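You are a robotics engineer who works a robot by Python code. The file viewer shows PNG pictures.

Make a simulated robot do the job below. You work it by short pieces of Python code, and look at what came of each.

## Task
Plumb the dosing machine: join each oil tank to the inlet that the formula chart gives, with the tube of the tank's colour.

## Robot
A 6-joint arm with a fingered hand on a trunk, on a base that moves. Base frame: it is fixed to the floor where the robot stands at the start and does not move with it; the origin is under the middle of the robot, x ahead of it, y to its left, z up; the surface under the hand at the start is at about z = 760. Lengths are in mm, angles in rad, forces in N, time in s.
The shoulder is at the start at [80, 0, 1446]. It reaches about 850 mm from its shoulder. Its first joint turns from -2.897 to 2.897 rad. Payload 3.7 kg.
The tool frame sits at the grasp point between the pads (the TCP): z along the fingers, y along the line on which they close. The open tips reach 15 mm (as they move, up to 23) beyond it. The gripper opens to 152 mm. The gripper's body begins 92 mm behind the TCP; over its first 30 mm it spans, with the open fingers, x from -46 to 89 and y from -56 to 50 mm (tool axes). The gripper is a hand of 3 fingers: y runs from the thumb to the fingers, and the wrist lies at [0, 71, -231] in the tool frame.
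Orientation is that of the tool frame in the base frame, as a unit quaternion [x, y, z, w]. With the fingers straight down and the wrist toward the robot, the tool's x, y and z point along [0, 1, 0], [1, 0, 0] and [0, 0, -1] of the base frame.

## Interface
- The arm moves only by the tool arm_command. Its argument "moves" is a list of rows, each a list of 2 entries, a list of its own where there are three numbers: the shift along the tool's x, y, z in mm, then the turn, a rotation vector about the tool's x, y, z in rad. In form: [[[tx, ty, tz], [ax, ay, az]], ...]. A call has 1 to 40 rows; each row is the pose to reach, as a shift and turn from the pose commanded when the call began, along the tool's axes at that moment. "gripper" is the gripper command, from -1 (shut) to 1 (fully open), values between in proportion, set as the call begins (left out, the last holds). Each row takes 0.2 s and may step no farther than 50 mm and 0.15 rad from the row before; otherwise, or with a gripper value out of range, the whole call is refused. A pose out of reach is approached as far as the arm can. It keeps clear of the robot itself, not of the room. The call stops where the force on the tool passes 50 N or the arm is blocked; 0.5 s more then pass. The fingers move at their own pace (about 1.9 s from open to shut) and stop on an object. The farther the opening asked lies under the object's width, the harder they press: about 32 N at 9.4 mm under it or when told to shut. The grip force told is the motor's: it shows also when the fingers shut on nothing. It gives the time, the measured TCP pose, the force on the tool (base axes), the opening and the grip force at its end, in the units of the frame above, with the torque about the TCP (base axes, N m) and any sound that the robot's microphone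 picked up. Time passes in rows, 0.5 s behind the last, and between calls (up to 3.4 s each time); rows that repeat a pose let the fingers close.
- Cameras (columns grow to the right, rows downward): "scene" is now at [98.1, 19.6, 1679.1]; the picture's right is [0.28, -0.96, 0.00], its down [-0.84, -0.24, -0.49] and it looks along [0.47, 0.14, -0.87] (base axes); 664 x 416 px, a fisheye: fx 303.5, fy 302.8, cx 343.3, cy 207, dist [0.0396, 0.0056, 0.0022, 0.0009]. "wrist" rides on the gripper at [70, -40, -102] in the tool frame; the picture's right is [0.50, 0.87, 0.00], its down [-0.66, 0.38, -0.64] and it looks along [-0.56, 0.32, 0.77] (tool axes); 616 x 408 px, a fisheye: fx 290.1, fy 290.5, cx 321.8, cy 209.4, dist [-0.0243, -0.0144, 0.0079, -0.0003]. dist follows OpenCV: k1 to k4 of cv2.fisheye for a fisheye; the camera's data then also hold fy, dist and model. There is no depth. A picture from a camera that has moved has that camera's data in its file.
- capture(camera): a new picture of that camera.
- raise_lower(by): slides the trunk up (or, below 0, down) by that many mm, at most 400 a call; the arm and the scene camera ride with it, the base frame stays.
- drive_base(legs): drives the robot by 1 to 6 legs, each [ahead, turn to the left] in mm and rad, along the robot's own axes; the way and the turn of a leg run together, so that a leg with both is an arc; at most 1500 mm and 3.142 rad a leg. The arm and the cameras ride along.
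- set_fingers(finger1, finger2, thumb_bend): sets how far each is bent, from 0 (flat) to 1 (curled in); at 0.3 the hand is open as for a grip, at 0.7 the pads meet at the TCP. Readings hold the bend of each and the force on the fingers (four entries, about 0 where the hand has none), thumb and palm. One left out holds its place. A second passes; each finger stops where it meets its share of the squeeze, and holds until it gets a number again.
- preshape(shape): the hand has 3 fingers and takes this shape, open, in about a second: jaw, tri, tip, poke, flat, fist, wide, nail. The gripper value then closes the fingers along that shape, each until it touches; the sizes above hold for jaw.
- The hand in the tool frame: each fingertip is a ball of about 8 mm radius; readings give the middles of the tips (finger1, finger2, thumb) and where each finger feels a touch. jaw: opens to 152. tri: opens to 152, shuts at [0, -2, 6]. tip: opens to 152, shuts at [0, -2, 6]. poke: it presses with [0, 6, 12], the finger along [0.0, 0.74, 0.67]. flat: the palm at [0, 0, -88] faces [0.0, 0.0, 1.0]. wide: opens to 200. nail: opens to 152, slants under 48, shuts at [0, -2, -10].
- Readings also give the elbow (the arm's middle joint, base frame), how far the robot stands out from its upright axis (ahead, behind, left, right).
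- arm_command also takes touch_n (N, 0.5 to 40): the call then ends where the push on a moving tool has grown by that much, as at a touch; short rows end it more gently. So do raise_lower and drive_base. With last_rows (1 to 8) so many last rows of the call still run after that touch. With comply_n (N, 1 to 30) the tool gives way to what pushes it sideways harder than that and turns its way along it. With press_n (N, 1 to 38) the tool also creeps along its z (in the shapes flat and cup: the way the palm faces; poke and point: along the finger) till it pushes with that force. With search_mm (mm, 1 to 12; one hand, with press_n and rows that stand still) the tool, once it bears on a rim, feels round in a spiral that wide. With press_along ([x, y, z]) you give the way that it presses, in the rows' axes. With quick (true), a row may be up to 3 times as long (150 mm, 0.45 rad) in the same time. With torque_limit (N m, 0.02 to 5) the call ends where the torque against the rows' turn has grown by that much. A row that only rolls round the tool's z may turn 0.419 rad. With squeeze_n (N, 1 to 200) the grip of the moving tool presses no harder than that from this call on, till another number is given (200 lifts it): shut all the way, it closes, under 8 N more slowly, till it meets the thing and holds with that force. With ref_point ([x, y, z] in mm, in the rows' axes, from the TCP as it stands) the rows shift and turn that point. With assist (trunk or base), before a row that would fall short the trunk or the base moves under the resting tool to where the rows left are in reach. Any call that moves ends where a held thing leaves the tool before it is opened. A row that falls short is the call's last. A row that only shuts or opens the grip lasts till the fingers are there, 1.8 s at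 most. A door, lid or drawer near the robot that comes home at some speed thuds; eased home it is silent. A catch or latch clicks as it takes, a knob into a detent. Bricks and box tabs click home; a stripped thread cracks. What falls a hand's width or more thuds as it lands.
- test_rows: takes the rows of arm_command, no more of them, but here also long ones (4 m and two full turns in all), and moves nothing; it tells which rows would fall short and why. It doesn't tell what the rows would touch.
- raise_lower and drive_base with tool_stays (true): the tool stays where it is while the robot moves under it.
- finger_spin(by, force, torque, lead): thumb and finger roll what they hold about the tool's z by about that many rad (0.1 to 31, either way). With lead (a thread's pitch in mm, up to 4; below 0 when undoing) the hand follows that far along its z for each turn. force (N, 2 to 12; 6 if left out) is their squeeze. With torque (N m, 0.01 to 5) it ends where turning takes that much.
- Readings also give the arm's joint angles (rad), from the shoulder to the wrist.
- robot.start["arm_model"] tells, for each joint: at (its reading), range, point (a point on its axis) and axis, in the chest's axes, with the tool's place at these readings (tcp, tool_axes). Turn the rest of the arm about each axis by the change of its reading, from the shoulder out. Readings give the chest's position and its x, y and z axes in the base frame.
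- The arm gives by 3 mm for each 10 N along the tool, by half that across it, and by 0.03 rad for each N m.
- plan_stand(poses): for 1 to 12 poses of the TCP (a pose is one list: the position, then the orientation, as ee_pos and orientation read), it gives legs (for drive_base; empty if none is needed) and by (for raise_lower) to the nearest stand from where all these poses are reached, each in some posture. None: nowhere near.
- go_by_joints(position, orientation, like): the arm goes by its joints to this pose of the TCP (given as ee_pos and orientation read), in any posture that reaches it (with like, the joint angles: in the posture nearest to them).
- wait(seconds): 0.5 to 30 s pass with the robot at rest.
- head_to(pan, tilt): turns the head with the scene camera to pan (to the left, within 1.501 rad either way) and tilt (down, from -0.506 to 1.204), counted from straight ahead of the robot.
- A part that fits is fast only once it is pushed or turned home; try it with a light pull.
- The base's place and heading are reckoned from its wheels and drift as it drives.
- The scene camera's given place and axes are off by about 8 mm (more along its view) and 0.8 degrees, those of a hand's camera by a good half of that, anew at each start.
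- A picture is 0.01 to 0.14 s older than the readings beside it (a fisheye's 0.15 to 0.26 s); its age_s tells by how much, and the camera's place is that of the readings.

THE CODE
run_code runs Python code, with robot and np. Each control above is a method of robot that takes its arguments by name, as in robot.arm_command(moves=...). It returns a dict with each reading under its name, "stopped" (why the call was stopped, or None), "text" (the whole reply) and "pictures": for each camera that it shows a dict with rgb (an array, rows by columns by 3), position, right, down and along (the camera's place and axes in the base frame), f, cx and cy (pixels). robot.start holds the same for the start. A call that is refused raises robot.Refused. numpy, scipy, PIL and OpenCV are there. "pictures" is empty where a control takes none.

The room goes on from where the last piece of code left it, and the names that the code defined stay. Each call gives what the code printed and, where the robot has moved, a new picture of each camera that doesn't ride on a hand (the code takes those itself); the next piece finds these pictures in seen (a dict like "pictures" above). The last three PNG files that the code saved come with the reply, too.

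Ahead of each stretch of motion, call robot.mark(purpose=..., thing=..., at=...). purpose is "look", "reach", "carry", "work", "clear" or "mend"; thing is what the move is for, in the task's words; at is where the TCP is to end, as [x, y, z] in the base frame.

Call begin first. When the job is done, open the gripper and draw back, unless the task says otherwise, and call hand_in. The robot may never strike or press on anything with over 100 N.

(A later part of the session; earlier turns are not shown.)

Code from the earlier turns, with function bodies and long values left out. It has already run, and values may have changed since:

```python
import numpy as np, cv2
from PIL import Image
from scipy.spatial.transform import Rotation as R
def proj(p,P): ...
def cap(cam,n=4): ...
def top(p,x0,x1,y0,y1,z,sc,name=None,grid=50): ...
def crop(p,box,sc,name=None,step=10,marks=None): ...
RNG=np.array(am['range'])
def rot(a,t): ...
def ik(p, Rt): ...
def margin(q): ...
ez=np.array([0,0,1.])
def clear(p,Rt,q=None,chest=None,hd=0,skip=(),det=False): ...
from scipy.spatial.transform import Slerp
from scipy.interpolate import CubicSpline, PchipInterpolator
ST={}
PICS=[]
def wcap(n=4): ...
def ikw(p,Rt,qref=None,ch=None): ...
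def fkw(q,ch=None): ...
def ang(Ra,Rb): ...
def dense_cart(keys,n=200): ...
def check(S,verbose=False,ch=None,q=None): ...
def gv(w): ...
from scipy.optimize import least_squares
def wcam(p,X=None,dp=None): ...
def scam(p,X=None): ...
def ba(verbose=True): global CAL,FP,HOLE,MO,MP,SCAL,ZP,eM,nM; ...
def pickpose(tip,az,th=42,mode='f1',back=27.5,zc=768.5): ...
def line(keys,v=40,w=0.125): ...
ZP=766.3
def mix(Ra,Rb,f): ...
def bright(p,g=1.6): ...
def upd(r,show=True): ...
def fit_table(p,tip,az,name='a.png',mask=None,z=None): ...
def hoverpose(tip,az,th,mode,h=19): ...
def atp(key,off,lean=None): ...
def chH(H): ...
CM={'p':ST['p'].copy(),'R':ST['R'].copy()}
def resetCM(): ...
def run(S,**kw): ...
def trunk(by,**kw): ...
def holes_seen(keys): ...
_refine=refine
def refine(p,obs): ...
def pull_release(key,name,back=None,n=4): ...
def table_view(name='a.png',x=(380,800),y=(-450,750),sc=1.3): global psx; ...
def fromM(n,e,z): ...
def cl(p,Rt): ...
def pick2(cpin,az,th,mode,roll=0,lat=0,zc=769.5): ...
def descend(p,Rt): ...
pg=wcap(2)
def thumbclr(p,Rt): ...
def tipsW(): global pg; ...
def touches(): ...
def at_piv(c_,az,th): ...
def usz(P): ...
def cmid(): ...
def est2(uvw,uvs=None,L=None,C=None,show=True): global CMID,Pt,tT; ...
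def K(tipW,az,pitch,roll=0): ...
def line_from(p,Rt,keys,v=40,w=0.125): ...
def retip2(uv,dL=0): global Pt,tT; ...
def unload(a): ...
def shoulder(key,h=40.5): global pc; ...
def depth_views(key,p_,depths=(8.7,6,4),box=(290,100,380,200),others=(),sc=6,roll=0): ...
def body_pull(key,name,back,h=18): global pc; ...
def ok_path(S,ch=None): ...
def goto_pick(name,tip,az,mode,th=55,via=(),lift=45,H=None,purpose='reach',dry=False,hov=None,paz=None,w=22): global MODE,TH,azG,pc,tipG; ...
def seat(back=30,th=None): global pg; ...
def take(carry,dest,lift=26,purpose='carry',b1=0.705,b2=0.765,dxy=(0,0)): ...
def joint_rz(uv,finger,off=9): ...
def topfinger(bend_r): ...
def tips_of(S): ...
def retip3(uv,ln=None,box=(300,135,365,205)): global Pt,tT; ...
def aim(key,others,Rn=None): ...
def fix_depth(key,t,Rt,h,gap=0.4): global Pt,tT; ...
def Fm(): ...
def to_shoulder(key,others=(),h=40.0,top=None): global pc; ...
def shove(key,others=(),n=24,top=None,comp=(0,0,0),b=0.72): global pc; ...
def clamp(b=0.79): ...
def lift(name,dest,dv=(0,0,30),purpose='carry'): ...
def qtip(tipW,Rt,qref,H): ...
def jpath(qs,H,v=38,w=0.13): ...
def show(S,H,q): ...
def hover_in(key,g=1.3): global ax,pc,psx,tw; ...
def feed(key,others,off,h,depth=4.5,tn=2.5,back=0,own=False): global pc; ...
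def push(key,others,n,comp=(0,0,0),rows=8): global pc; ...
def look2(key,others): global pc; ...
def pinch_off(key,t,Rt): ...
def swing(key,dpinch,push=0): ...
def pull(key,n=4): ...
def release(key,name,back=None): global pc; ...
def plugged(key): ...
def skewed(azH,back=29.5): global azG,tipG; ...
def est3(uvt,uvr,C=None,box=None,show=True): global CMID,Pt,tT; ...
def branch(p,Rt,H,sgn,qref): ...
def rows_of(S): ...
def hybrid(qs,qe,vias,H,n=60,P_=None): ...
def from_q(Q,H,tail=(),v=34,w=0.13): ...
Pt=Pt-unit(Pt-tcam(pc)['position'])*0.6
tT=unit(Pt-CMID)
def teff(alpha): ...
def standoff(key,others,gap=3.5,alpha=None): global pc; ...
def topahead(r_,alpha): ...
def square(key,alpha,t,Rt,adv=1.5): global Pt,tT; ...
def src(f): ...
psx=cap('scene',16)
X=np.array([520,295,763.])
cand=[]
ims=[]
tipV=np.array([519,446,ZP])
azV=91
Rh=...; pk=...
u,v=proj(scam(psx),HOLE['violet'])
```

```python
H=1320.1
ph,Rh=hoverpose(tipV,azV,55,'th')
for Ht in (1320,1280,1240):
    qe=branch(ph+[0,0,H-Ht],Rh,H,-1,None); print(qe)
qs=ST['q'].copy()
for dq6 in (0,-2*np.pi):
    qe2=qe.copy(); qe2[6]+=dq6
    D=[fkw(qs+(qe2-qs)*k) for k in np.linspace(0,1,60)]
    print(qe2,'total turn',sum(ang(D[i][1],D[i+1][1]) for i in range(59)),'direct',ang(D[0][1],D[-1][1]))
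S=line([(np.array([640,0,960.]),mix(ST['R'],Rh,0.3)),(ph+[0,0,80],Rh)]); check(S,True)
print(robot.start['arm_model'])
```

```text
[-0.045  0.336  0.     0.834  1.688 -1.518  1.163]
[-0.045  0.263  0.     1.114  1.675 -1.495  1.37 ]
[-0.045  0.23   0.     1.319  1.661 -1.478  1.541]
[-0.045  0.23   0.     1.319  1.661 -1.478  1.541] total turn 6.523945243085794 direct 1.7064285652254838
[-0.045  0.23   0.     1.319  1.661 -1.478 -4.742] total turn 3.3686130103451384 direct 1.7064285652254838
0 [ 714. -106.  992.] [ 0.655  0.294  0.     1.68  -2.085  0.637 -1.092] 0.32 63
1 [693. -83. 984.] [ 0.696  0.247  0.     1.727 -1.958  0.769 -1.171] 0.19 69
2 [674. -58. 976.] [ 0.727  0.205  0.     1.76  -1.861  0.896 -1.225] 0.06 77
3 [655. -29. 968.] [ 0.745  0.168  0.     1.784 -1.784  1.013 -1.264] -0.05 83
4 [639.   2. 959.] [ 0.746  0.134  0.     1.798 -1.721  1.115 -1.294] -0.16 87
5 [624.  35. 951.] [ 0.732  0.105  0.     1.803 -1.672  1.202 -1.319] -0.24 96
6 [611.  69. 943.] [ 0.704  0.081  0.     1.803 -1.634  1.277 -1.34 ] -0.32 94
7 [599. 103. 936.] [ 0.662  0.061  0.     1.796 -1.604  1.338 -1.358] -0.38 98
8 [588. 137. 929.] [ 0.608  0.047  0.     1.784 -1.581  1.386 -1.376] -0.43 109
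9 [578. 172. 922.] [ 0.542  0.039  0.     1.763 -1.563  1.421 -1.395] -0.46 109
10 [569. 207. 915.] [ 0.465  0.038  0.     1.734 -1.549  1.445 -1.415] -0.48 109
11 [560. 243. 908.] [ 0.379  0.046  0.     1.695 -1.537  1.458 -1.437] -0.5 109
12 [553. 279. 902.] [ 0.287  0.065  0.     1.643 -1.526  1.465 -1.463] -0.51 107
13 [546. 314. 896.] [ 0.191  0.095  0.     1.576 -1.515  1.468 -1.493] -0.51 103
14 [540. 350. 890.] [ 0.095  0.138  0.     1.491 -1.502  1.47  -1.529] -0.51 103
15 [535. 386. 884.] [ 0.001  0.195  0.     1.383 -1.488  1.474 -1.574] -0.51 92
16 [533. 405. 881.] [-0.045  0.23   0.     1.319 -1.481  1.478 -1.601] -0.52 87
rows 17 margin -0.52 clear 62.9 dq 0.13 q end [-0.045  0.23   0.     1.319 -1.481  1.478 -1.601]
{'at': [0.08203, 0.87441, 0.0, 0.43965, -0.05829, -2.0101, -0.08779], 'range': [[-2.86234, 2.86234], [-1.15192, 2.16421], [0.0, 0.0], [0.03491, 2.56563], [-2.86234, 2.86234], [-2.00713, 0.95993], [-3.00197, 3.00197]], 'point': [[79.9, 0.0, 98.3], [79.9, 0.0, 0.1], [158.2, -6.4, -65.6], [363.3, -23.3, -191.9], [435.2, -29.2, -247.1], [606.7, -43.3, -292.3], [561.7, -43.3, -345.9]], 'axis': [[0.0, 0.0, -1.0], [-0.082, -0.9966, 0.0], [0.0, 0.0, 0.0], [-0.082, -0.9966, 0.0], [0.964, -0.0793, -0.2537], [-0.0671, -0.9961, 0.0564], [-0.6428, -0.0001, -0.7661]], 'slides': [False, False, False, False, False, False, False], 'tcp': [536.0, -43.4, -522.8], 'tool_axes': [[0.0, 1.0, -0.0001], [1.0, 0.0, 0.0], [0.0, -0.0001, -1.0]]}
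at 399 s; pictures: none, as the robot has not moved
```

```python
def hybrid2(qs,qe,vias,H,bul=(0,0,0),n=70,P_=np.zeros(3)):
    """as hybrid, the wrist joints with a bulge"""
    ch=chH(H); f=lambda q:(lambda p,Rt:p+Rt@P_)(*fkw(q,ch))
    K_=np.array([f(qs)]+[np.array(v,float) for v in vias]+[f(qe)]); s=np.r_[0,np.cumsum(np.linalg.norm(np.diff(K_,axis=0),axis=1))]; cur=PchipInterpolator(s/s[-1],K_)
    Q=[]; x=qs[[0,1,3]].copy()
    for k in np.linspace(0,1,n):
        q=qs+(qe-qs)*k; q[4:7]+=np.array(bul)*4*k*(1-k)
        def g(x): q[[0,1,3]]=x; return f(q)-cur(k)
        x=least_squares(g,x).x; q[[0,1,3]]=x; Q.append(q.copy())
    return Q
def qrep(Q,H):
    D=[fkw(q,chH(H)) for q in Q]
    return round(sum(ang(D[i][1],D[i+1][1]) for i in range(len(D)-1)),2),round(min(margin(q) for q in Q),2),round(min(clear(p,Rt,q,chH(H),ST['hd']) for (p,Rt),q in zip(D,Q)),0)
qe=branch(ph+[0,0,60],Rh,H,-1,None); print(qe)
for bul in [(0,0,0),(0,-.5,0),(0,-1,0),(0,-1.3,0),(-.7,-1,0),(.7,-1,0),(0,-1,.7),(0,-1,-.7),(.7,-1,-.7),(-.7,-1,.7)]:
    Q=hybrid2(qs,qe,[(620,0,1000),(545,250,940)],H,bul,n=25); print(bul,qrep(Q,H))
```

```text
[-0.045  0.243  0.     1.222  1.668 -1.486  1.457]
(0, 0, 0) (np.float64(6.46), np.float64(0.36), np.float64(58.0))
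(0, -0.5, 0) (np.float64(6.26), np.float64(0.25), np.float64(58.0))
(0, -1, 0) (np.float64(6.08), np.float64(0.17), np.float64(58.0))
(0, -1.3, 0) (np.float64(5.98), np.float64(0.05), np.float64(58.0))
(-0.7, -1, 0) (np.float64(6.04), np.float64(0.25), np.float64(58.0))
(0.7, -1, 0) (np.float64(6.29), np.float64(0.21), np.float64(58.0))
(0, -1, 0.7) (np.float64(6.21), np.float64(0.17), np.float64(58.0))
(0, -1, -0.7) (np.float64(6.05), np.float64(0.17), np.float64(58.0))
(0.7, -1, -0.7) (np.float64(6.3), np.float64(0.25), np.float64(58.0))
(-0.7, -1, 0.7) (np.float64(6.19), np.float64(0.28), np.float64(58.0))
at 399 s; pictures: none, as the robot has not moved
```

```python
qe=branch(ph+[0,0,45],Rh,H,-1,None)
Q=hybrid2(qs,qe,[(620,0,1000),(545,250,930)],H,(-0.7,-1,0),n=120); print(qrep(Q,H))
S=from_q(Q,H,[(ph,Rh)],v=40,w=0.17); print(len(S)); 
resetCM(); check(S,True)
r=robot.test_rows(moves=rows_of(S)); print(r['text'][:800])
```

```text
(np.float64(6.02), np.float64(0.27), np.float64(58.0))
39
0 [ 718. -111.  998.] [ 0.62   0.278  0.     1.685 -2.155  0.492 -0.997] 0.47 61
1 [ 705. -100.  999.] [ 0.591  0.195  0.     1.738 -2.122  0.333 -0.931] 0.63 69
2 [692. -88. 999.] [ 0.555  0.121  0.     1.778 -2.085  0.175 -0.863] 0.78 79
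3 [678. -75. 999.] [ 0.513  0.055  0.     1.809 -2.049  0.019 -0.786] 0.76 87
4 [ 666.  -62. 1000.] [ 0.463 -0.004  0.     1.834 -1.99  -0.133 -0.724] 0.73 93
5 [ 653.  -49. 1000.] [ 0.405 -0.055  0.     1.854 -1.936 -0.28  -0.651] 0.71 98
6 [ 642.  -35. 1000.] [ 0.34  -0.099  0.     1.871 -1.875 -0.423 -0.577] 0.69 103
7 [ 632.  -20. 1000.] [ 0.269 -0.135  0.     1.887 -1.808 -0.56  -0.502] 0.68 108
8 [ 623.   -5. 1000.] [ 0.192 -0.163  0.     1.903 -1.735 -0.69  -0.427] 0.66 116
9 [ 615.   10. 1000.] [ 0.112 -0.183  0.     1.921 -1.657 -0.812 -0.352] 0.64 117
10 [608.  26. 999.] [ 0.03  -0.201  0.     1.942 -1.573 -0.928 -0.277] 0.62 117
11 [601.  43. 996.] [-0.052 -0.214  0.     1.967 -1.484 -1.035 -0.202] 0.6 120
12 [594.  60. 993.] [-0.132 -0.225  0.     1.997 -1.39  -1.134 -0.127] 0.57 125
13 [587.  77. 989.] [-0.208 -0.232  0.     2.03  -1.291 -1.225 -0.052] 0.54 128
14 [581.  94. 985.] [-0.277 -0.236  0.     2.067 -1.188 -1.308  0.022] 0.5 123
15 [576. 111. 980.] [-0.337 -0.236  0.     2.105 -1.079 -1.383  0.095] 0.46 121
16 [570. 129. 974.] [-0.387 -0.232  0.     2.144 -0.966 -1.45   0.169] 0.42 122
17 [565. 147. 969.] [-0.425 -0.225  0.     2.182 -0.848 -1.51   0.242] 0.38 126
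18 [561. 164. 962.] [-0.451 -0.214  0.     2.217 -0.724 -1.563  0.316] 0.35 132
19 [557. 182. 956.] [-0.464 -0.2    0.     2.248 -0.594 -1.609  0.391] 0.32 140
20 [553. 200. 949.] [-0.464 -0.183  0.     2.272 -0.457 -1.648  0.466] 0.29 143
21 [550. 218. 942.] [-0.451 -0.164  0.     2.289 -0.314 -1.679  0.542] 0.28 139
22 [547. 235. 936.] [-0.428 -0.142  0.     2.296 -0.164 -1.703  0.618] 0.27 137
23 [545. 252. 929.] [-0.395 -0.12   0.     2.293 -0.009 -1.718  0.694] 0.27 137
24 [543. 269. 922.] [-0.355 -0.097  0.     2.276  0.149 -1.726  0.769] 0.28 137
25 [541. 285. 915.] [-0.311 -0.073  0.     2.246  0.308 -1.726  0.841] 0.28 134
26 [539. 300. 908.] [-0.266 -0.049  0.     2.202  0.464 -1.719  0.911] 0.29 131
27 [538. 315. 900.] [-0.223 -0.023  0.     2.144  0.615 -1.707  0.976] 0.3 129
28 [537. 328. 893.] [-0.183  0.003  0.     2.073  0.759 -1.69   1.037] 0.32 119
29 [536. 340. 886.] [-0.147  0.03   0.     1.991  0.895 -1.671  1.093] 0.34 110
30 [535. 351. 879.] [-0.117  0.058  0.     1.898  1.022 -1.649  1.144] 0.36 102
31 [534. 361. 873.] [-0.092  0.088  0.     1.796  1.142 -1.625  1.191] 0.38 94
32 [534. 371. 867.] [-0.072  0.118  0.     1.686  1.254 -1.601  1.235] 0.41 88
33 [533. 380. 862.] [-0.058  0.149  0.     1.569  1.359 -1.577  1.275] 0.43 83
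34 [533. 388. 857.] [-0.049  0.181  0.     1.446  1.458 -1.552  1.313] 0.46 78
35 [533. 395. 852.] [-0.045  0.213  0.     1.318  1.553 -1.526  1.348] 0.48 75
36 [533. 402. 847.] [-0.044  0.246  0.     1.187  1.644 -1.501  1.382] 0.51 72
37 [533. 405. 820.] [-0.045  0.294  0.     0.982  1.682 -1.506  1.269] 0.5 46
38 [533. 405. 801.] [-0.045  0.336  0.     0.834  1.688 -1.518  1.162] 0.49 26
rows 39 margin 0.27 clear 26.5 dq 0.2 q end [-0.045  0.336  0.     0.834  1.688 -1.518  1.162]
would fall short: row 21, 22, 23, 24, 25, 26, 27, 28, 29, 30, 31, 32, 33, 34, 35, 36, 37, 38, 39 (row 21: joint 6 at its end (1 is at the shoulder); short by 7.0 mm and 2.653 rad; another posture of the arm reaches the last pose; with assist the robot looks for a place from which the rows are in reach)
fingertips at the last pose, as now bent (base frame): [[551.0, 403.0, 789.0], [510.0, 402.0, 789.0], [530.0, 410.0, 804.0]]
at 399 s; pictures: scene
```

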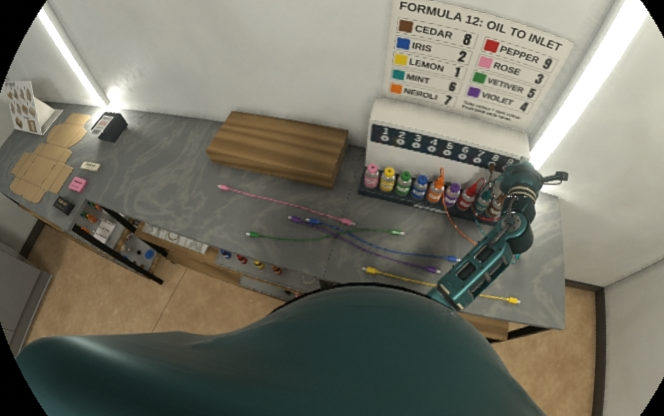

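```python
def rows_of(S):
    out=[]; prev=np.zeros(3)
    for p,Rt in S:
        v=R.from_matrix(CM['R'].T@Rt).as_rotvec(); n_=np.linalg.norm(v)
        if n_>1e-6:
            v2=v*(1-2*np.pi/n_)
            if np.linalg.norm(v2-prev)<np.linalg.norm(v-prev): v=v2
        prev=v; out.append([(CM['R'].T@(p-CM['p'])).round(2).tolist(),v.round(5).tolist()])
    return out
def cmd(S,**kw):
    mv=rows_of(S)
    dist=np.linalg.norm(S[-1][0]-CM['p'])+200*ang(S[-1][1],CM['R'])
    r=upd(robot.arm_command(moves=mv,**kw))
    K=1 if (r['stopped'] or 'press_n' in kw) else (0.35 if dist<80 else 0.65)
    CM['p']=S[-1][0]+K*(ST['p']-S[-1][0]); CM['R']=mix(S[-1][1],ST['R'],K); return r
mv=rows_of(S); print(np.round([np.linalg.norm(np.array(mv[i+1][1])-mv[i][1]) for i in range(len(mv)-1)],2))
r=robot.test_rows(moves=mv); print(r['text'][:800])
```

```text
[0.16 0.16 0.16 0.16 0.16 0.16 0.16 0.16 0.16 0.17 0.17 0.17 0.17 0.17 0.17 0.17 0.18 0.18 0.19 0.19 0.2  0.21 0.22 0.24 0.25 0.27 0.29 0.31 0.34 0.36 0.38 0.41 0.43 0.45 0.47 0.48 0.16 0.  ]
every row is in reach
fingertips at the last pose, as now bent (base frame): [[551.0, 403.0, 789.0], [510.0, 402.0, 789.0], [530.0, 410.0, 804.0]]
at 399 s; pictures: scene
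```

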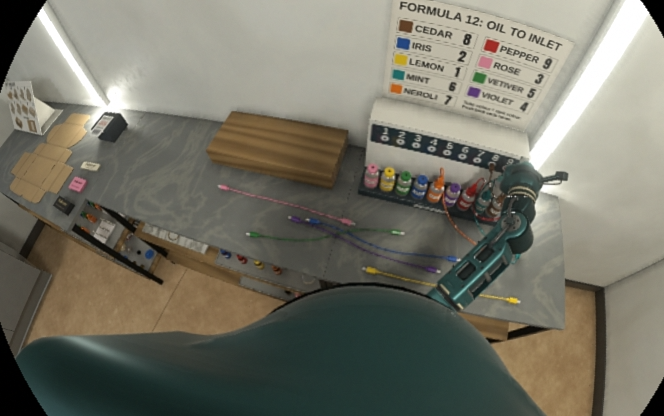

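```python
S1=from_q(Q[:56],H,(),v=42,w=0.138); S2=from_q(Q[55:],H,[(ph,Rh)],v=42,w=0.125)
print(len(S1),len(S2)); 
resetCM(); m1=rows_of(S1); print(max(np.linalg.norm(np.array(m1[i+1][1])-m1[i][1]) for i in range(len(m1)-1)))
robot.mark(purpose='reach',thing='violet tube',at=pk.round().tolist())
MODE='th'; TH=55
r=cmd(S1,gripper=gv(22))
print(ST['q'])
if not r['stopped']:
    r=cmd(S2); print(ST['q'])
    pc=wcap(); tipG,azG=fit_table(pc,tipV,azV)
```

```text
20 31
0.13876780930749041
p[574.5, 111.7, 983.1] F[-0.9, 0.1, 0.7] ff[0.0, 0.1, 0.0]
[-0.333 -0.237  0.     2.11  -1.089 -1.381  0.084]
p[531.9, 402.1, 801.6] F[0.6, 0.5, -0.9] ff[0.0, 0.1, 0.1]
[-0.038  0.346  0.     0.82   1.684 -1.531  1.166]
plug [520.3 442.1 766.5] az 90.4 moved [ 1.3 -3.9]
at 410 s; pictures: scene, a.png
```

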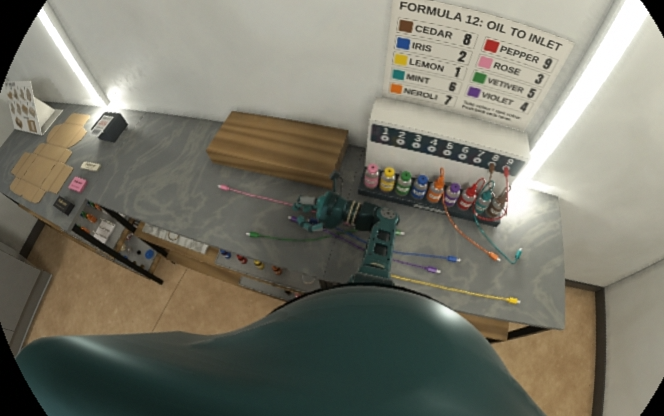

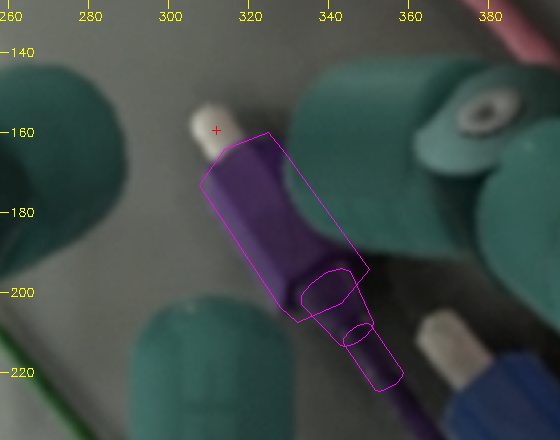

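```python
W=seat(back=29.5)
Image.fromarray(crop(bright(pg,1.6),(240,110,400,250),5)).save('a.png')
```

```text
p[518.4, 414.9, 782.7] F[0.8, 0.8, 0.6] ff[0.0, 0.0, 0.0]
down err [-2.1  0.9  0.8]
no touch
tipsW [[536.2, 415.0, 770.7], [502.3, 414.4, 770.1]] dist 33.9
in plug frame [[27.2, -15.7, 4.2], [27.6, 18.2, 3.6]]
at 414 s; pictures: scene, a.png
```

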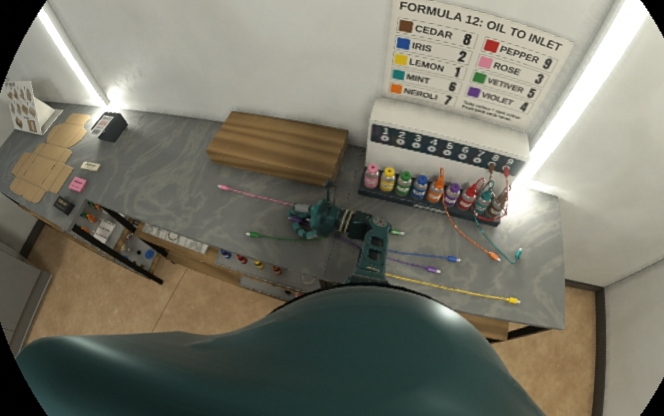

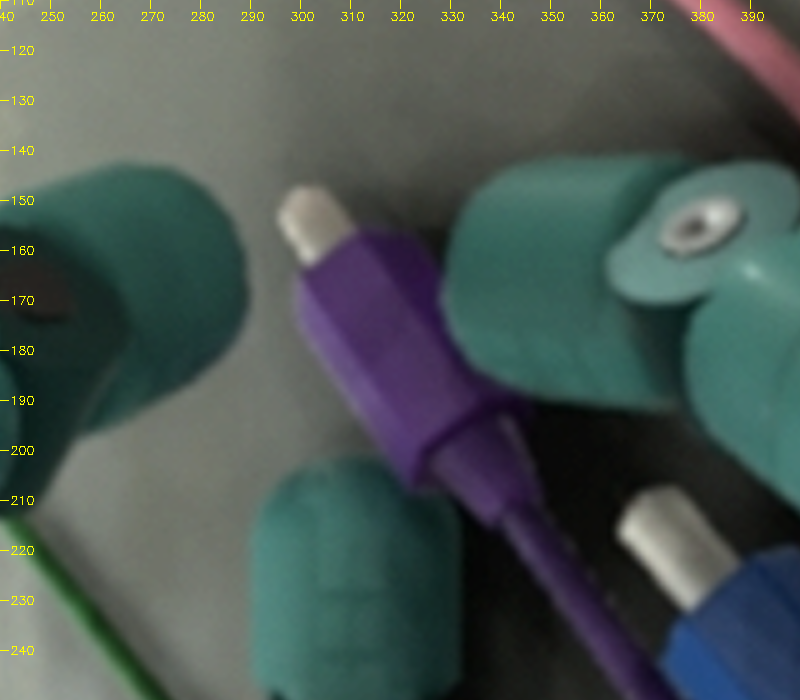

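```python
clamp()
```

```text
p[518.4, 415.0, 782.7] F[-0.5, -0.6, -0.4] ff[13.7, 13.8, 0.1]
0 touch u,s,z [-2.4 -5.4  6.2] | 8.6 world [-5.4  3.7 -5.5]
1 touch u,s,z [-2.3  5.2  5.8] | 8.1 world [ 5.2  3.5 -5.2]
tipsW [[530.1, 414.0, 774.9], [507.6, 413.6, 774.8]] dist 22.5
[[11.0, 6.1, 3.1], [-11.5, 6.3, 2.9], [0.0, -24.2, 5.3]] [0.69, 0.69, 0.62]
at 415 s; pictures: scene, a.png
```

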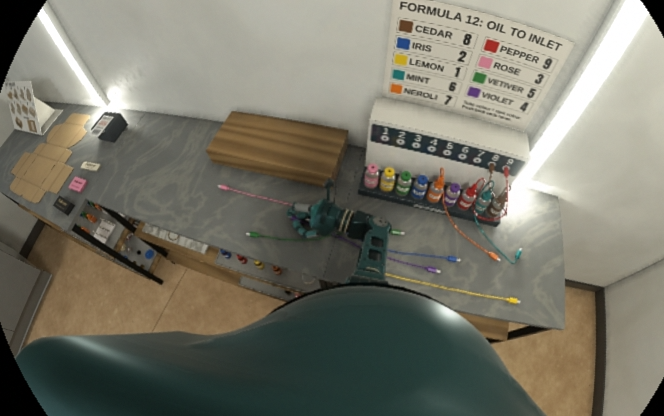

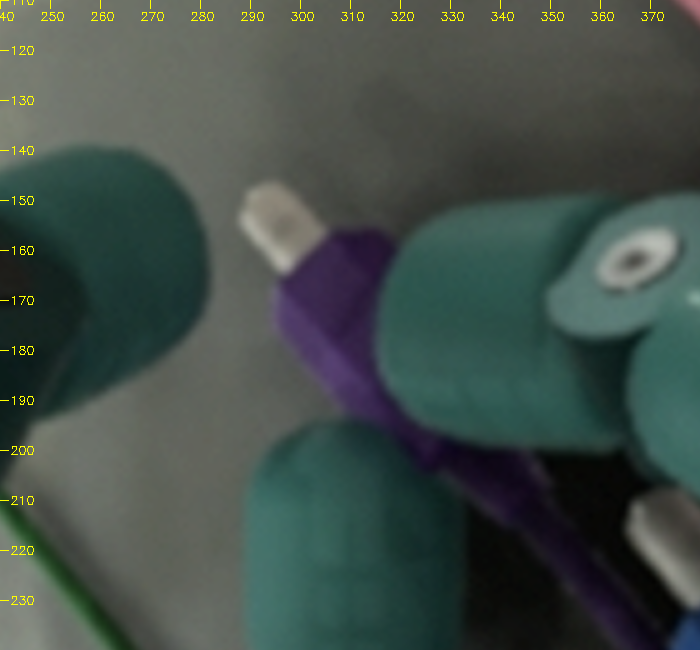

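```python
lift('violet tube',HOLE['violet']+[0,0,30],dv=(5,-12,32))
```

```text
p[522.6, 401.9, 814.8] F[-0.3, 0.0, 0.1] ff[13.6, 13.6, 0.0]
0 touch u,s,z [-2.5 -5.2  5.7] | 8.1 world [-5.2  3.2 -5.3]
1 touch u,s,z [-2.9  5.4  5.4] | 8.2 world [ 5.4  2.8 -5.5]
[[11.0, 6.1, 3.1], [-11.5, 6.3, 2.9], [0.0, -24.2, 5.3]]
at 416 s; pictures: scene, a.png
```

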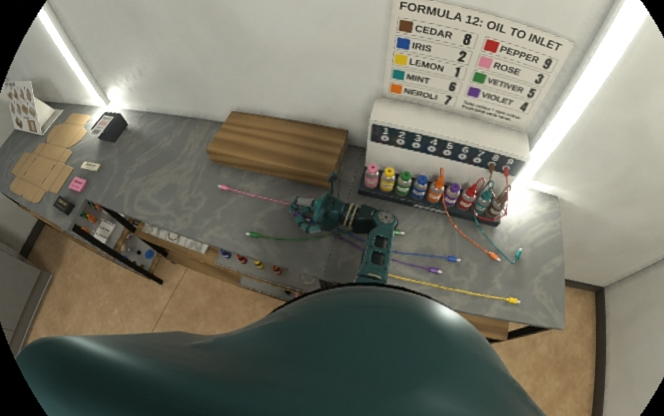

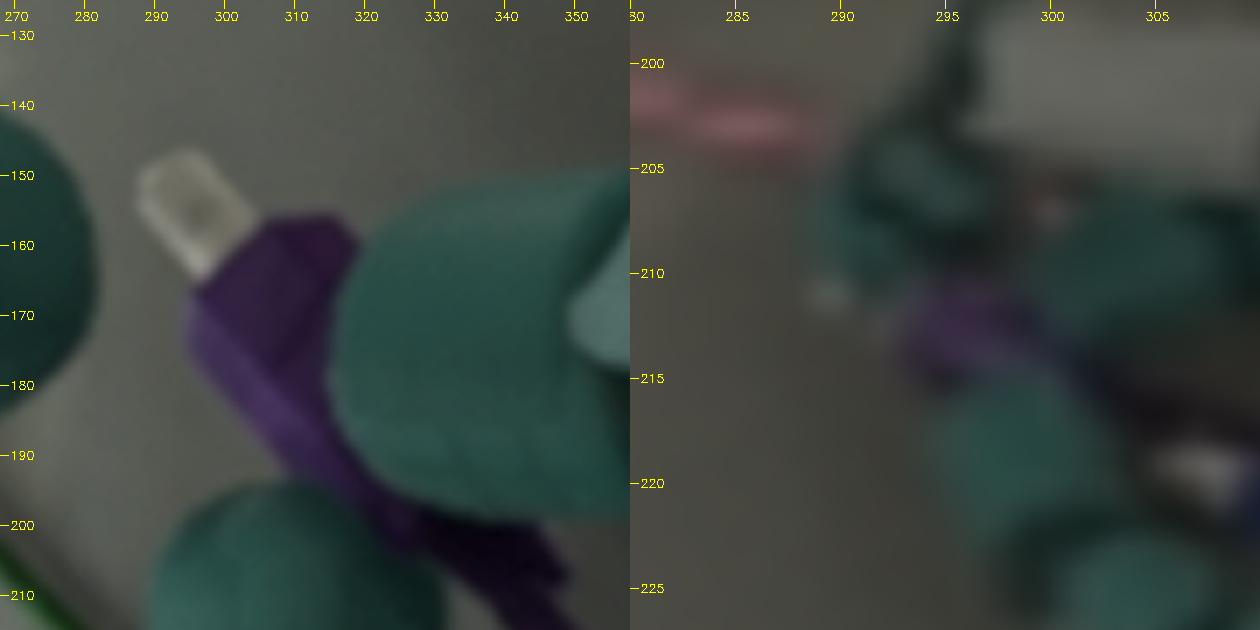

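```python
est2((293.6,152.2),(289.5,211.0),show=False)
est3((293.6,152.2),(344.5,210.5))
```

```text
L plane 152.6 L tri 157.5 res [-1.  -1.6  0.2  0.3] | tip [ 9.8 -1.8 32.7] C [-8.9 -0.1  8.6] alpha 37.8 side -3.0 ahead 30.6
tip [10.5  0.1 29.1] C [-8.9 -0.1  8.6] alpha 44.6 side -0.1 ahead 28.2 L 151.9 res [-0.1  0.1 -0.2  0.2  0.6  0.6 -0. ]
at 416 s; pictures: a.png
```

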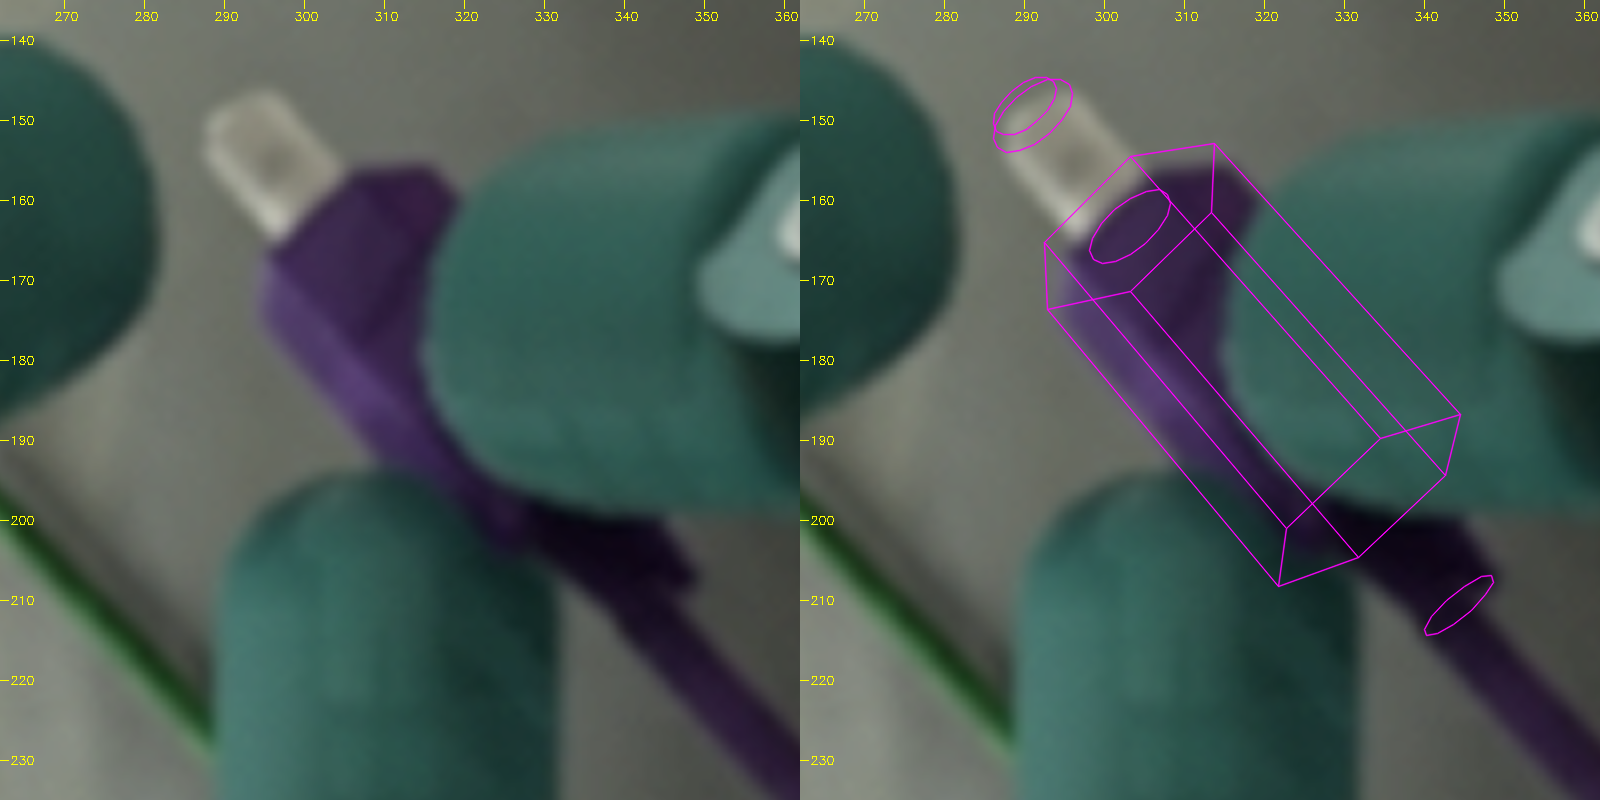

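```python
est3((294.4,153.4),(344.6,210.5))
for lean in (140,150,165,180):
    for Ht in (1380,1400,1415,1440):
        p,Rt=atp('violet',(0,0,-8.7),lean); q=branch(p,Rt,Ht,-1,None); p2,_=atp('violet',(-33,-12,9),lean); q2=branch(p2,Rt,Ht,-1,None)
        print(lean,Ht,None if q is None else (q,round(margin(q),2),round(margin(q2),2)))
    print(cl(p,Rt))
```

```text
tip [ 9.7 -0.5 29.5] C [-8.9 -0.1  8.6] alpha 42.8 side -1.5 ahead 28.0 L 152.7 res [-0.1  0.1 -0.2  0.2  0.5  0.6 -0.1]
140 1380 (array([ 0.179,  0.513,  0.   ,  1.225, -0.004, -1.683,  0.563]), np.float64(0.32), np.float64(0.19))
140 1400 (array([ 0.179,  0.513,  0.   ,  1.148, -0.004, -1.607,  0.563]), np.float64(0.4), np.float64(0.26))
140 1415 (array([ 0.179,  0.517,  0.   ,  1.084, -0.004, -1.547,  0.563]), np.float64(0.46), np.float64(0.32))
140 1440 (array([ 0.179,  0.533,  0.   ,  0.96 , -0.004, -1.439,  0.564]), np.float64(0.57), np.float64(0.41))
{'p_orange': (4.7, 1), 'caps': (11.9, 10), 'tanks': (19.4, 10)}
150 1380 (array([ 0.22 ,  0.485,  0.   ,  1.273,  0.008, -1.704,  0.349]), np.float64(0.3), np.float64(0.18))
150 1400 (array([ 0.22 ,  0.484,  0.   ,  1.199,  0.008, -1.629,  0.348]), np.float64(0.38), np.float64(0.25))
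150 1415 (array([ 0.22 ,  0.487,  0.   ,  1.138,  0.008, -1.571,  0.348]), np.float64(0.44), np.float64(0.3))
150 1440 (array([ 0.22 ,  0.5  ,  0.   ,  1.02 ,  0.008, -1.466,  0.347]), np.float64(0.54), np.float64(0.4))
{'p_orange': (3.6, 0), 'caps': (16.4, 10), 'p_red': (18.8, 5)}
165 1380 (array([ 0.287,  0.471,  0.   ,  1.297,  0.025, -1.72 ,  0.023]), np.float64(0.29), np.float64(0.17))
165 1400 (array([ 0.287,  0.47 ,  0.   ,  1.224,  0.025, -1.645,  0.021]), np.float64(0.36), np.float64(0.24))
165 1415 (array([ 0.287,  0.472,  0.   ,  1.163,  0.025, -1.587,  0.02 ]), np.float64(0.42), np.float64(0.29))
165 1440 (array([ 0.287,  0.483,  0.   ,  1.048,  0.025, -1.483,  0.017]), np.float64(0.52), np.float64(0.39))
{'p_orange': (3.0, 0), 'p_red': (11.2, 5), 'caps': (21.3, 10)}
180 1380 (array([ 0.354,  0.491,  0.   ,  1.262,  0.04 , -1.716, -0.303]), np.float64(0.29), np.float64(0.17))
180 1400 (array([ 0.354,  0.491,  0.   ,  1.188,  0.039, -1.641, -0.306]), np.float64(0.37), np.float64(0.24))
180 1415 (array([ 0.354,  0.494,  0.   ,  1.126,  0.039, -1.582, -0.309]), np.float64(0.43), np.float64(0.29))
180 1440 (array([ 0.354,  0.507,  0.   ,  1.007,  0.04 , -1.476, -0.313]), np.float64(0.53), np.float64(0.39))
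{'p_orange': (4.4, 0), 'p_red': (4.8, 5), 'caps': (23.5, 10)}
at 416 s; pictures: a.png
```

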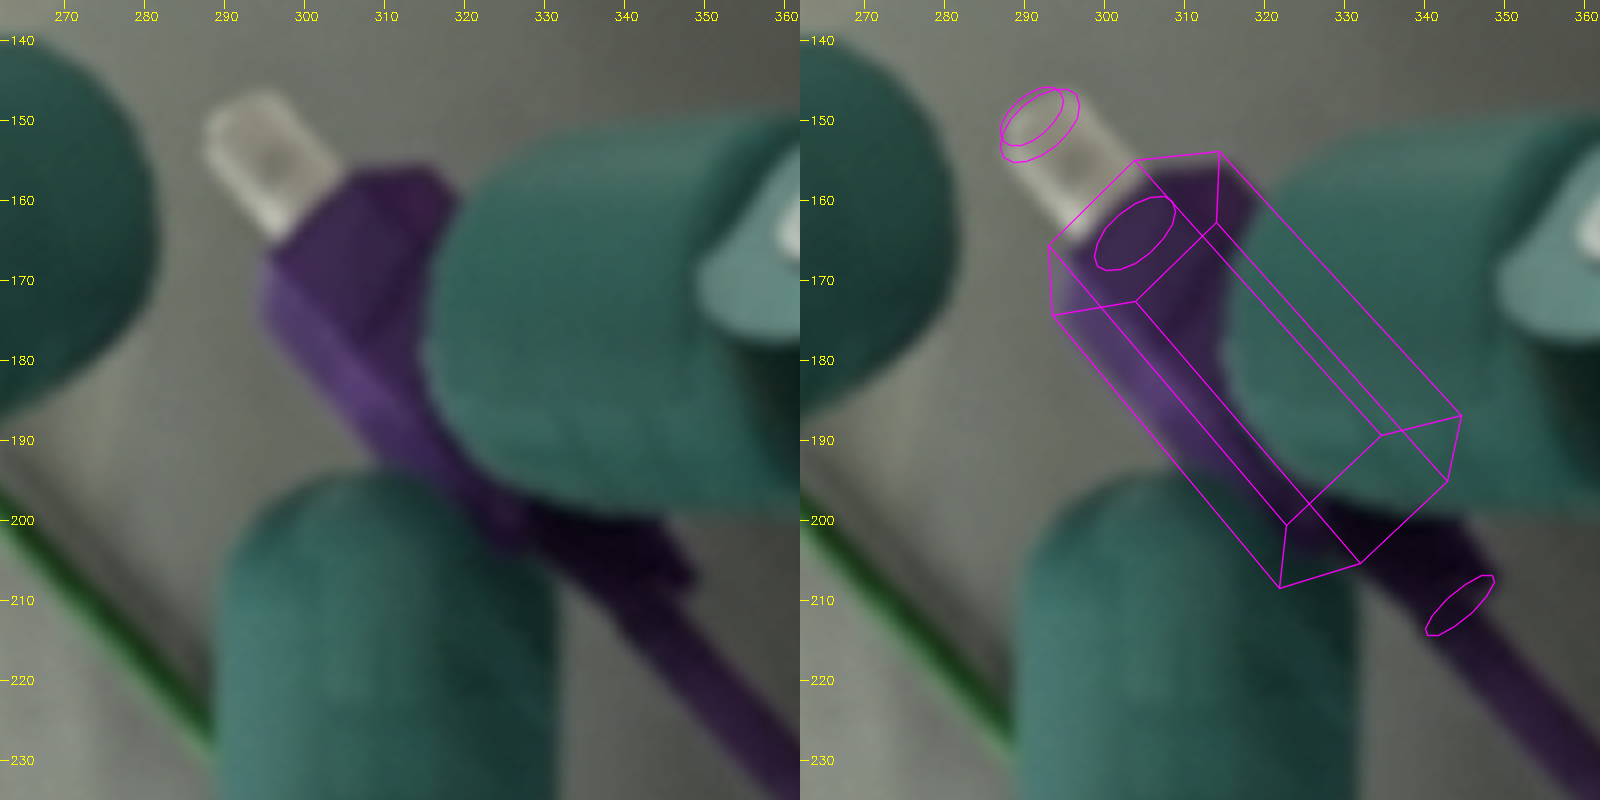

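```python
LEAN=155; H=1400
def plan_tank(key,H,vias,lean,p0=None,tail=((-14,-3,8.5),(0,0,9)),pre=(-36,-14,-4),bul=(0,0,0)):
    dz=H-ST['ch'][2]; qs=ST['q'].copy() if p0 is None else ikw(p0[0],p0[1],ST['q'])
    pC,RC=atp(key,pre,lean); qC=branch(pC,RC,H,-1,None)
    Q=hybrid2(qs,qC,vias,H,bul,n=60,P_=Pt); print(qrep(Q,H))
    S=from_q(Q,H,[atp(key,o,lean) for o in tail],v=32,w=0.11); show(S,H,qs); return S
print((ST['p']+ST['R']@Pt).round())
S=plan_tank('violet',H,[(560,300,885),(615,130,880),(655,25,870)],LEAN)
print([ (k,cl(*S[k])) for k in (-6,-5,-4,-3,-2,-1)])
```

```text
[522. 432. 806.]
(np.float64(2.3), np.float64(0.29), np.float64(26.0))
rows 24 margin 0.28 clear 11.2 dq 0.14 q end [ 0.242  0.476  0.     1.279  0.014 -1.703  0.241]
[524. 425. 885.] az 92 pitch -6 | [528. 411. 885.] az 92 pitch -4 | [532. 396. 885.] az 92 pitch -1 | [537. 381. 885.] az 91 pitch 3 | [541. 364. 885.] az 90 pitch 6 | [546. 347. 885.] az 89 pitch 10 | [551. 329. 885.] az 88 pitch 14 | [557. 310. 885.] az 86 pitch 18 | [563. 291. 885.] az 84 pitch 22 | [569. 270. 885.] az 82 pitch 27 | [576. 249. 884.] az 80 pitch 31 | [582. 228. 884.] az 78 pitch 36 | [590. 205. 883.] az 76 pitch 41 | [597. 182. 882.] az 73 pitch 46 | [605. 158. 881.] az 70 pitch 51 | [614. 134. 880.] az 67 pitch 56 | [622. 108. 879.] az 64 pitch 62 | [630.  82. 876.] az 60 pitch 67 | [639.  56. 873.] az 56 pitch 73 | [650.  33. 871.] az 52 pitch 78 | [665.  13. 869.] az 47 pitch 84 | [684.  -2. 868.] az 43 pitch 89 | [706.   9. 880.] az -13 pitch 90 | code175:10: RuntimeWarning: invalid value encountered in arcsin
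  a=Rt@tT; print((p+Rt@Pt).round(),'az',round(np.degrees(np.arctan2(a[1],a[0]))),'pitch',round(np.degrees(np.arcsin(-a[2]))),end=' | ')
Traceback (most recent call last):
  File "code224", line 8, in <module>
    S=plan_tank('violet',H,[(560,300,885),(615,130,880),(655,25,870)],LEAN)
  File "code224", line 6, in plan_tank
    S=from_q(Q,H,[atp(key,o,lean) for o in tail],v=32,w=0.11); show(S,H,qs); return S
                                                               ~~~~^^^^^^^^
  File "code175", line 10, in show
    a=Rt@tT; print((p+Rt@Pt).round(),'az',round(np.degrees(np.arctan2(a[1],a[0]))),'pitch',round(np.degrees(np.arcsin(-a[2]))),end=' | ')
                                                                                           ~~~~~^^^^^^^^^^^^^^^^^^^^^^^^^^^^^^
ValueError: cannot convert float NaN to integer
at 416 s; pictures: none, as the robot has not moved
```

```python
def show(S,H,q,pr=True):
    ok=check(S,False,ch=chH(H),q=q)
    if pr:
        for p,Rt in S:
            a=Rt@tT; print((p+Rt@Pt).round(),round(np.degrees(np.arctan2(a[1],a[0]))),round(np.degrees(np.arcsin(np.clip(-a[2],-1,1)))),end=' | ')
        print()
    return ok
def vsample(D,vf,w=0.11):
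    """sample with a speed that depends on the distance left"""
    ds=np.array([np.linalg.norm((D[i+1][0]+D[i+1][1]@Pt)-(D[i][0]+D[i][1]@Pt)) for i in range(len(D)-1)]); dt=np.array([np.linalg.norm(D[i+1][0]-D[i][0]) for i in range(len(D)-1)])
    left=ds[::-1].cumsum()[::-1]; done=ds.cumsum()
    c=np.r_[0,np.cumsum([max(max(ds[i],dt[i])/vf(done[i],left[i]),ang(D[i][1],D[i+1][1])/min(w,0.04+done[i]*0.003),1e-6) for i in range(len(D)-1)])]
    n=int(np.ceil(c[-1])); cs=np.arange(1,n+1)/n*c[-1]; sl=Slerp(c,R.from_matrix([x[1] for x in D])); Ps=np.array([x[0] for x in D])
    return [(np.array([np.interp(x,c,Ps[:,j]) for j in range(3)]),sl(min(x,c[-1])).as_matrix()) for x in cs]
VF=lambda done,left: min(32,8+0.6*done,4+0.3*left)
def plan_tank(key,H,vias,lean,p0=None,tail=((-26,-9,3),(-14,-3,8.5),(0,0,9)),pre=(-40,-16,-4),bul=(0,0,0),pr=True):
    qs=ST['q'].copy() if p0 is None else ikw(p0[0],p0[1],ST['q'])
    pC,RC=atp(key,pre,lean); qC=branch(pC,RC,H,-1,None)
    Q=hybrid2(qs,qC,vias,H,bul,n=80,P_=Pt); print(qrep(Q,H))
    D=[fkw(q,chH(H)) for q in Q]; D+=dense_cart([D[-1]]+[atp(key,o,lean) for o in tail],60)[1:]
    S=vsample(D,VF); ok=show(S,H,qs,pr); return S if ok else None
S=plan_tank('violet',H,[(555,300,885),(600,130,880),(640,20,870)],LEAN)
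if S:
    robot.mark(purpose='carry',thing='violet tube to the violet tank',at=S[-1][0].round().tolist())
    trunk(H-ST['ch'][2]); print(ST['p']+ST['R']@Pt,ST['ch'])
    S=plan_tank('violet',ST['ch'][2],[(555,300,885),(600,130,880),(640,20,870)],LEAN,pr=False)
    run(S); touches(); hover_in('violet')
```

```text
(np.float64(2.32), np.float64(0.28), np.float64(30.0))
rows 27 margin 0.27 clear 11.2 dq 0.13 q end [ 0.242  0.476  0.     1.279  0.014 -1.703  0.241]
[524. 424. 885.] 92 -6 | [527. 412. 885.] 92 -4 | [531. 397. 885.] 92 -1 | [535. 381. 885.] 91 2 | [539. 363. 885.] 90 6 | [544. 345. 885.] 89 10 | [548. 326. 885.] 87 14 | [553. 307. 885.] 86 18 | [558. 286. 885.] 84 22 | [564. 265. 885.] 82 27 | [569. 242. 884.] 79 32 | [575. 219. 884.] 77 37 | [581. 195. 883.] 74 42 | [588. 171. 882.] 72 47 | [595. 145. 881.] 69 52 | [603. 120. 879.] 65 57 | [611.  91. 877.] 62 63 | [619.  63. 874.] 58 69 | [630.  37. 872.] 53 74 | [643.  17. 870.] 48 80 | [662.   3. 869.] 43 85 | [681.  -6. 868.] 40 90 | [694.   1. 874.] -13 90 | [702.   7. 879.] -84 90 | [710.  10. 881.] -84 90 | [716.  12. 881.] -84 90 | [721.  13. 881.] -84 90 | 
p[523.7, 402.6, 893.7] F[-0.8, -0.5, -0.3] ff[13.5, 13.4, 0.1]
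[523.017 432.361 884.712] [  86.3  128.4 1398.6]
(np.float64(2.32), np.float64(0.27), np.float64(30.0))
rows 27 margin 0.27 clear 11.2 dq 0.13 q end [ 0.242  0.477  0.     1.283  0.014 -1.708  0.24 ]
p[709.3, 15.4, 909.4] F[-0.1, 0.2, -0.2] ff[13.6, 13.5, 0.0]
0 touch u,s,z [-2.9 -5.4  6. ] | 8.6 world [ 3.5 -7.4 -2.6]
1 touch u,s,z [-2.5  5.8  6.6] | 9.1 world [ 8.1  2.9 -3. ]
tip-hole n,e,z [ 0.4 -1.8  9. ] axis n,e,z [-0. -0. -1.]
at 424 s; pictures: scene, a.png, b.png
```

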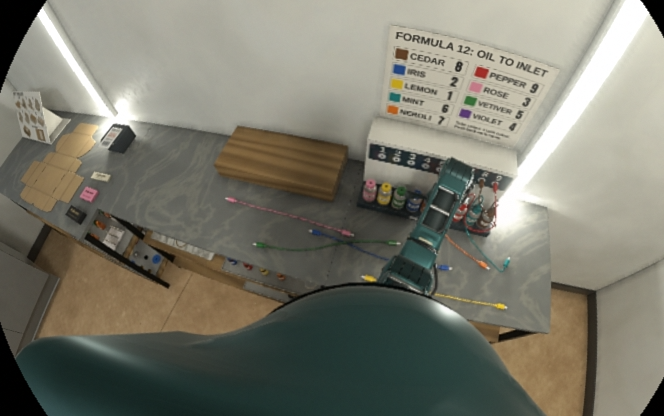

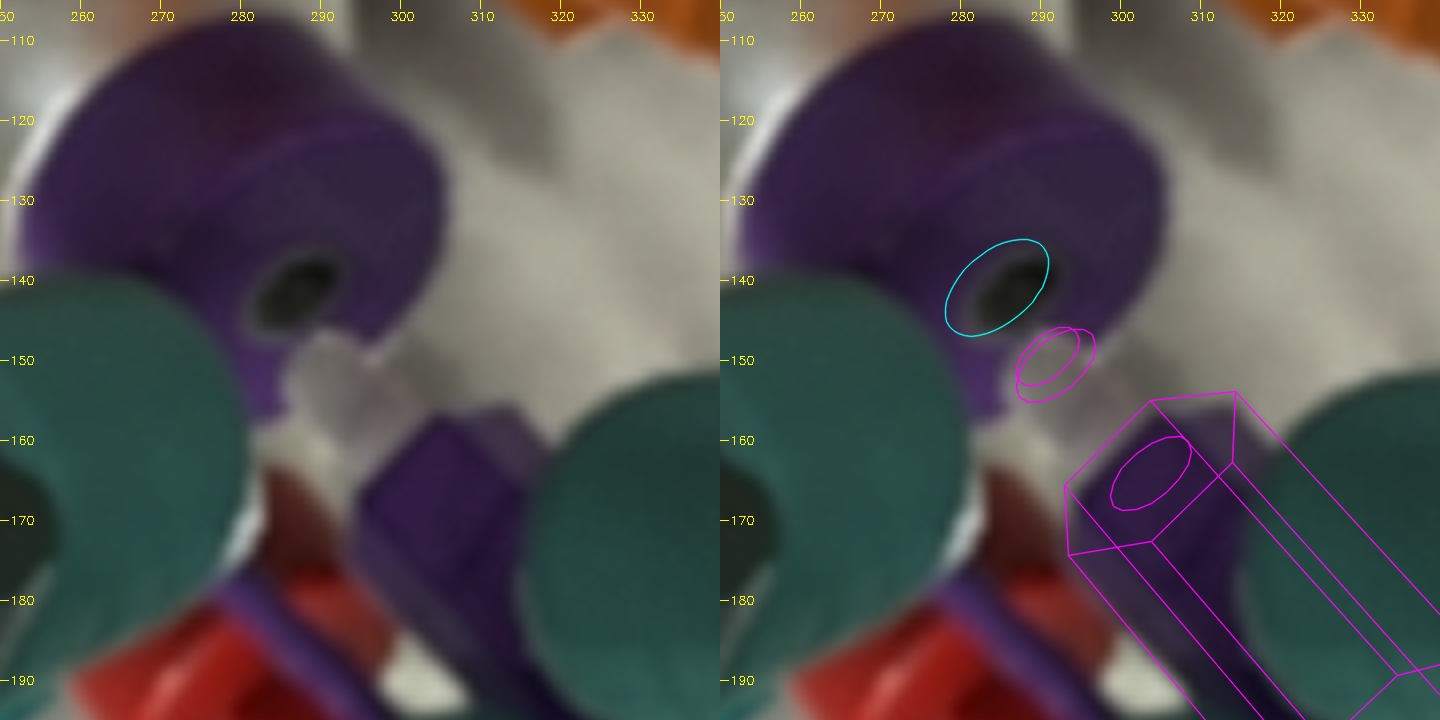

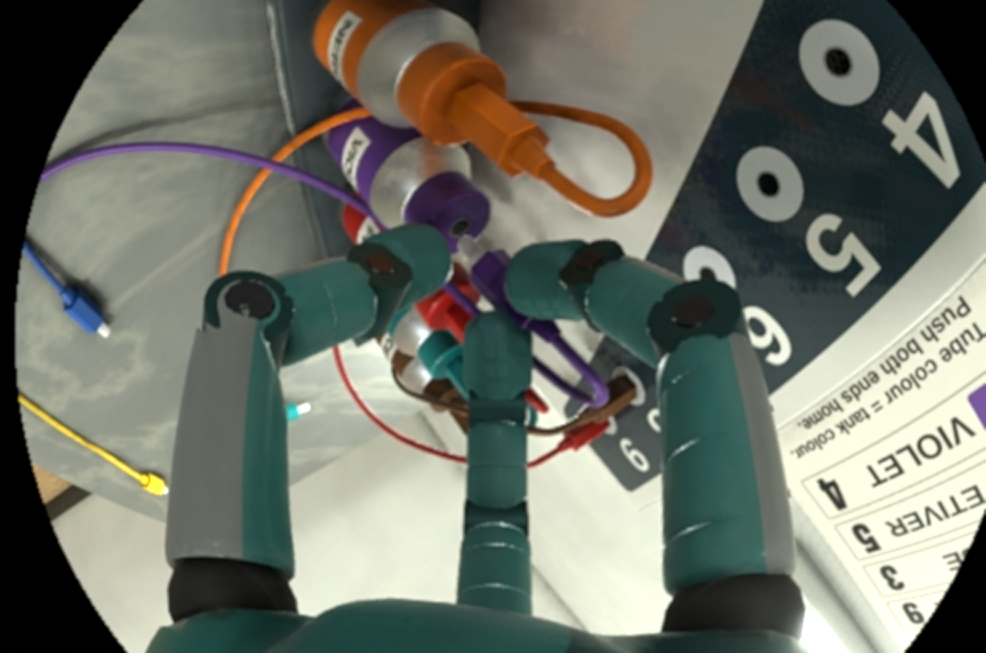

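```python
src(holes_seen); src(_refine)
t,Rt,h,off=look2('violet',[4,5,'violet'])
```

```text
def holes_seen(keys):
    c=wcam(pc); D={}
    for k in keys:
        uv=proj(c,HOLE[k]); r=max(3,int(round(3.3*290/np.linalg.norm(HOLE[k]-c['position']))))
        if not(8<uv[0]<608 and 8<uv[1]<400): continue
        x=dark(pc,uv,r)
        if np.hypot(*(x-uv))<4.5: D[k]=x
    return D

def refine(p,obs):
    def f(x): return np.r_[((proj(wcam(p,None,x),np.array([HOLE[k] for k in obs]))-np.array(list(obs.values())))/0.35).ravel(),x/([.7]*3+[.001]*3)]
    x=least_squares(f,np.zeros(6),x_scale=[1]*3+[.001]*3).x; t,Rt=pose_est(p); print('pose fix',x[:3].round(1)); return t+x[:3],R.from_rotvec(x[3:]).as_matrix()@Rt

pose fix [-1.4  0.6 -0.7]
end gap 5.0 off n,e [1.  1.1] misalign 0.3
at 424 s; pictures: a.png
```

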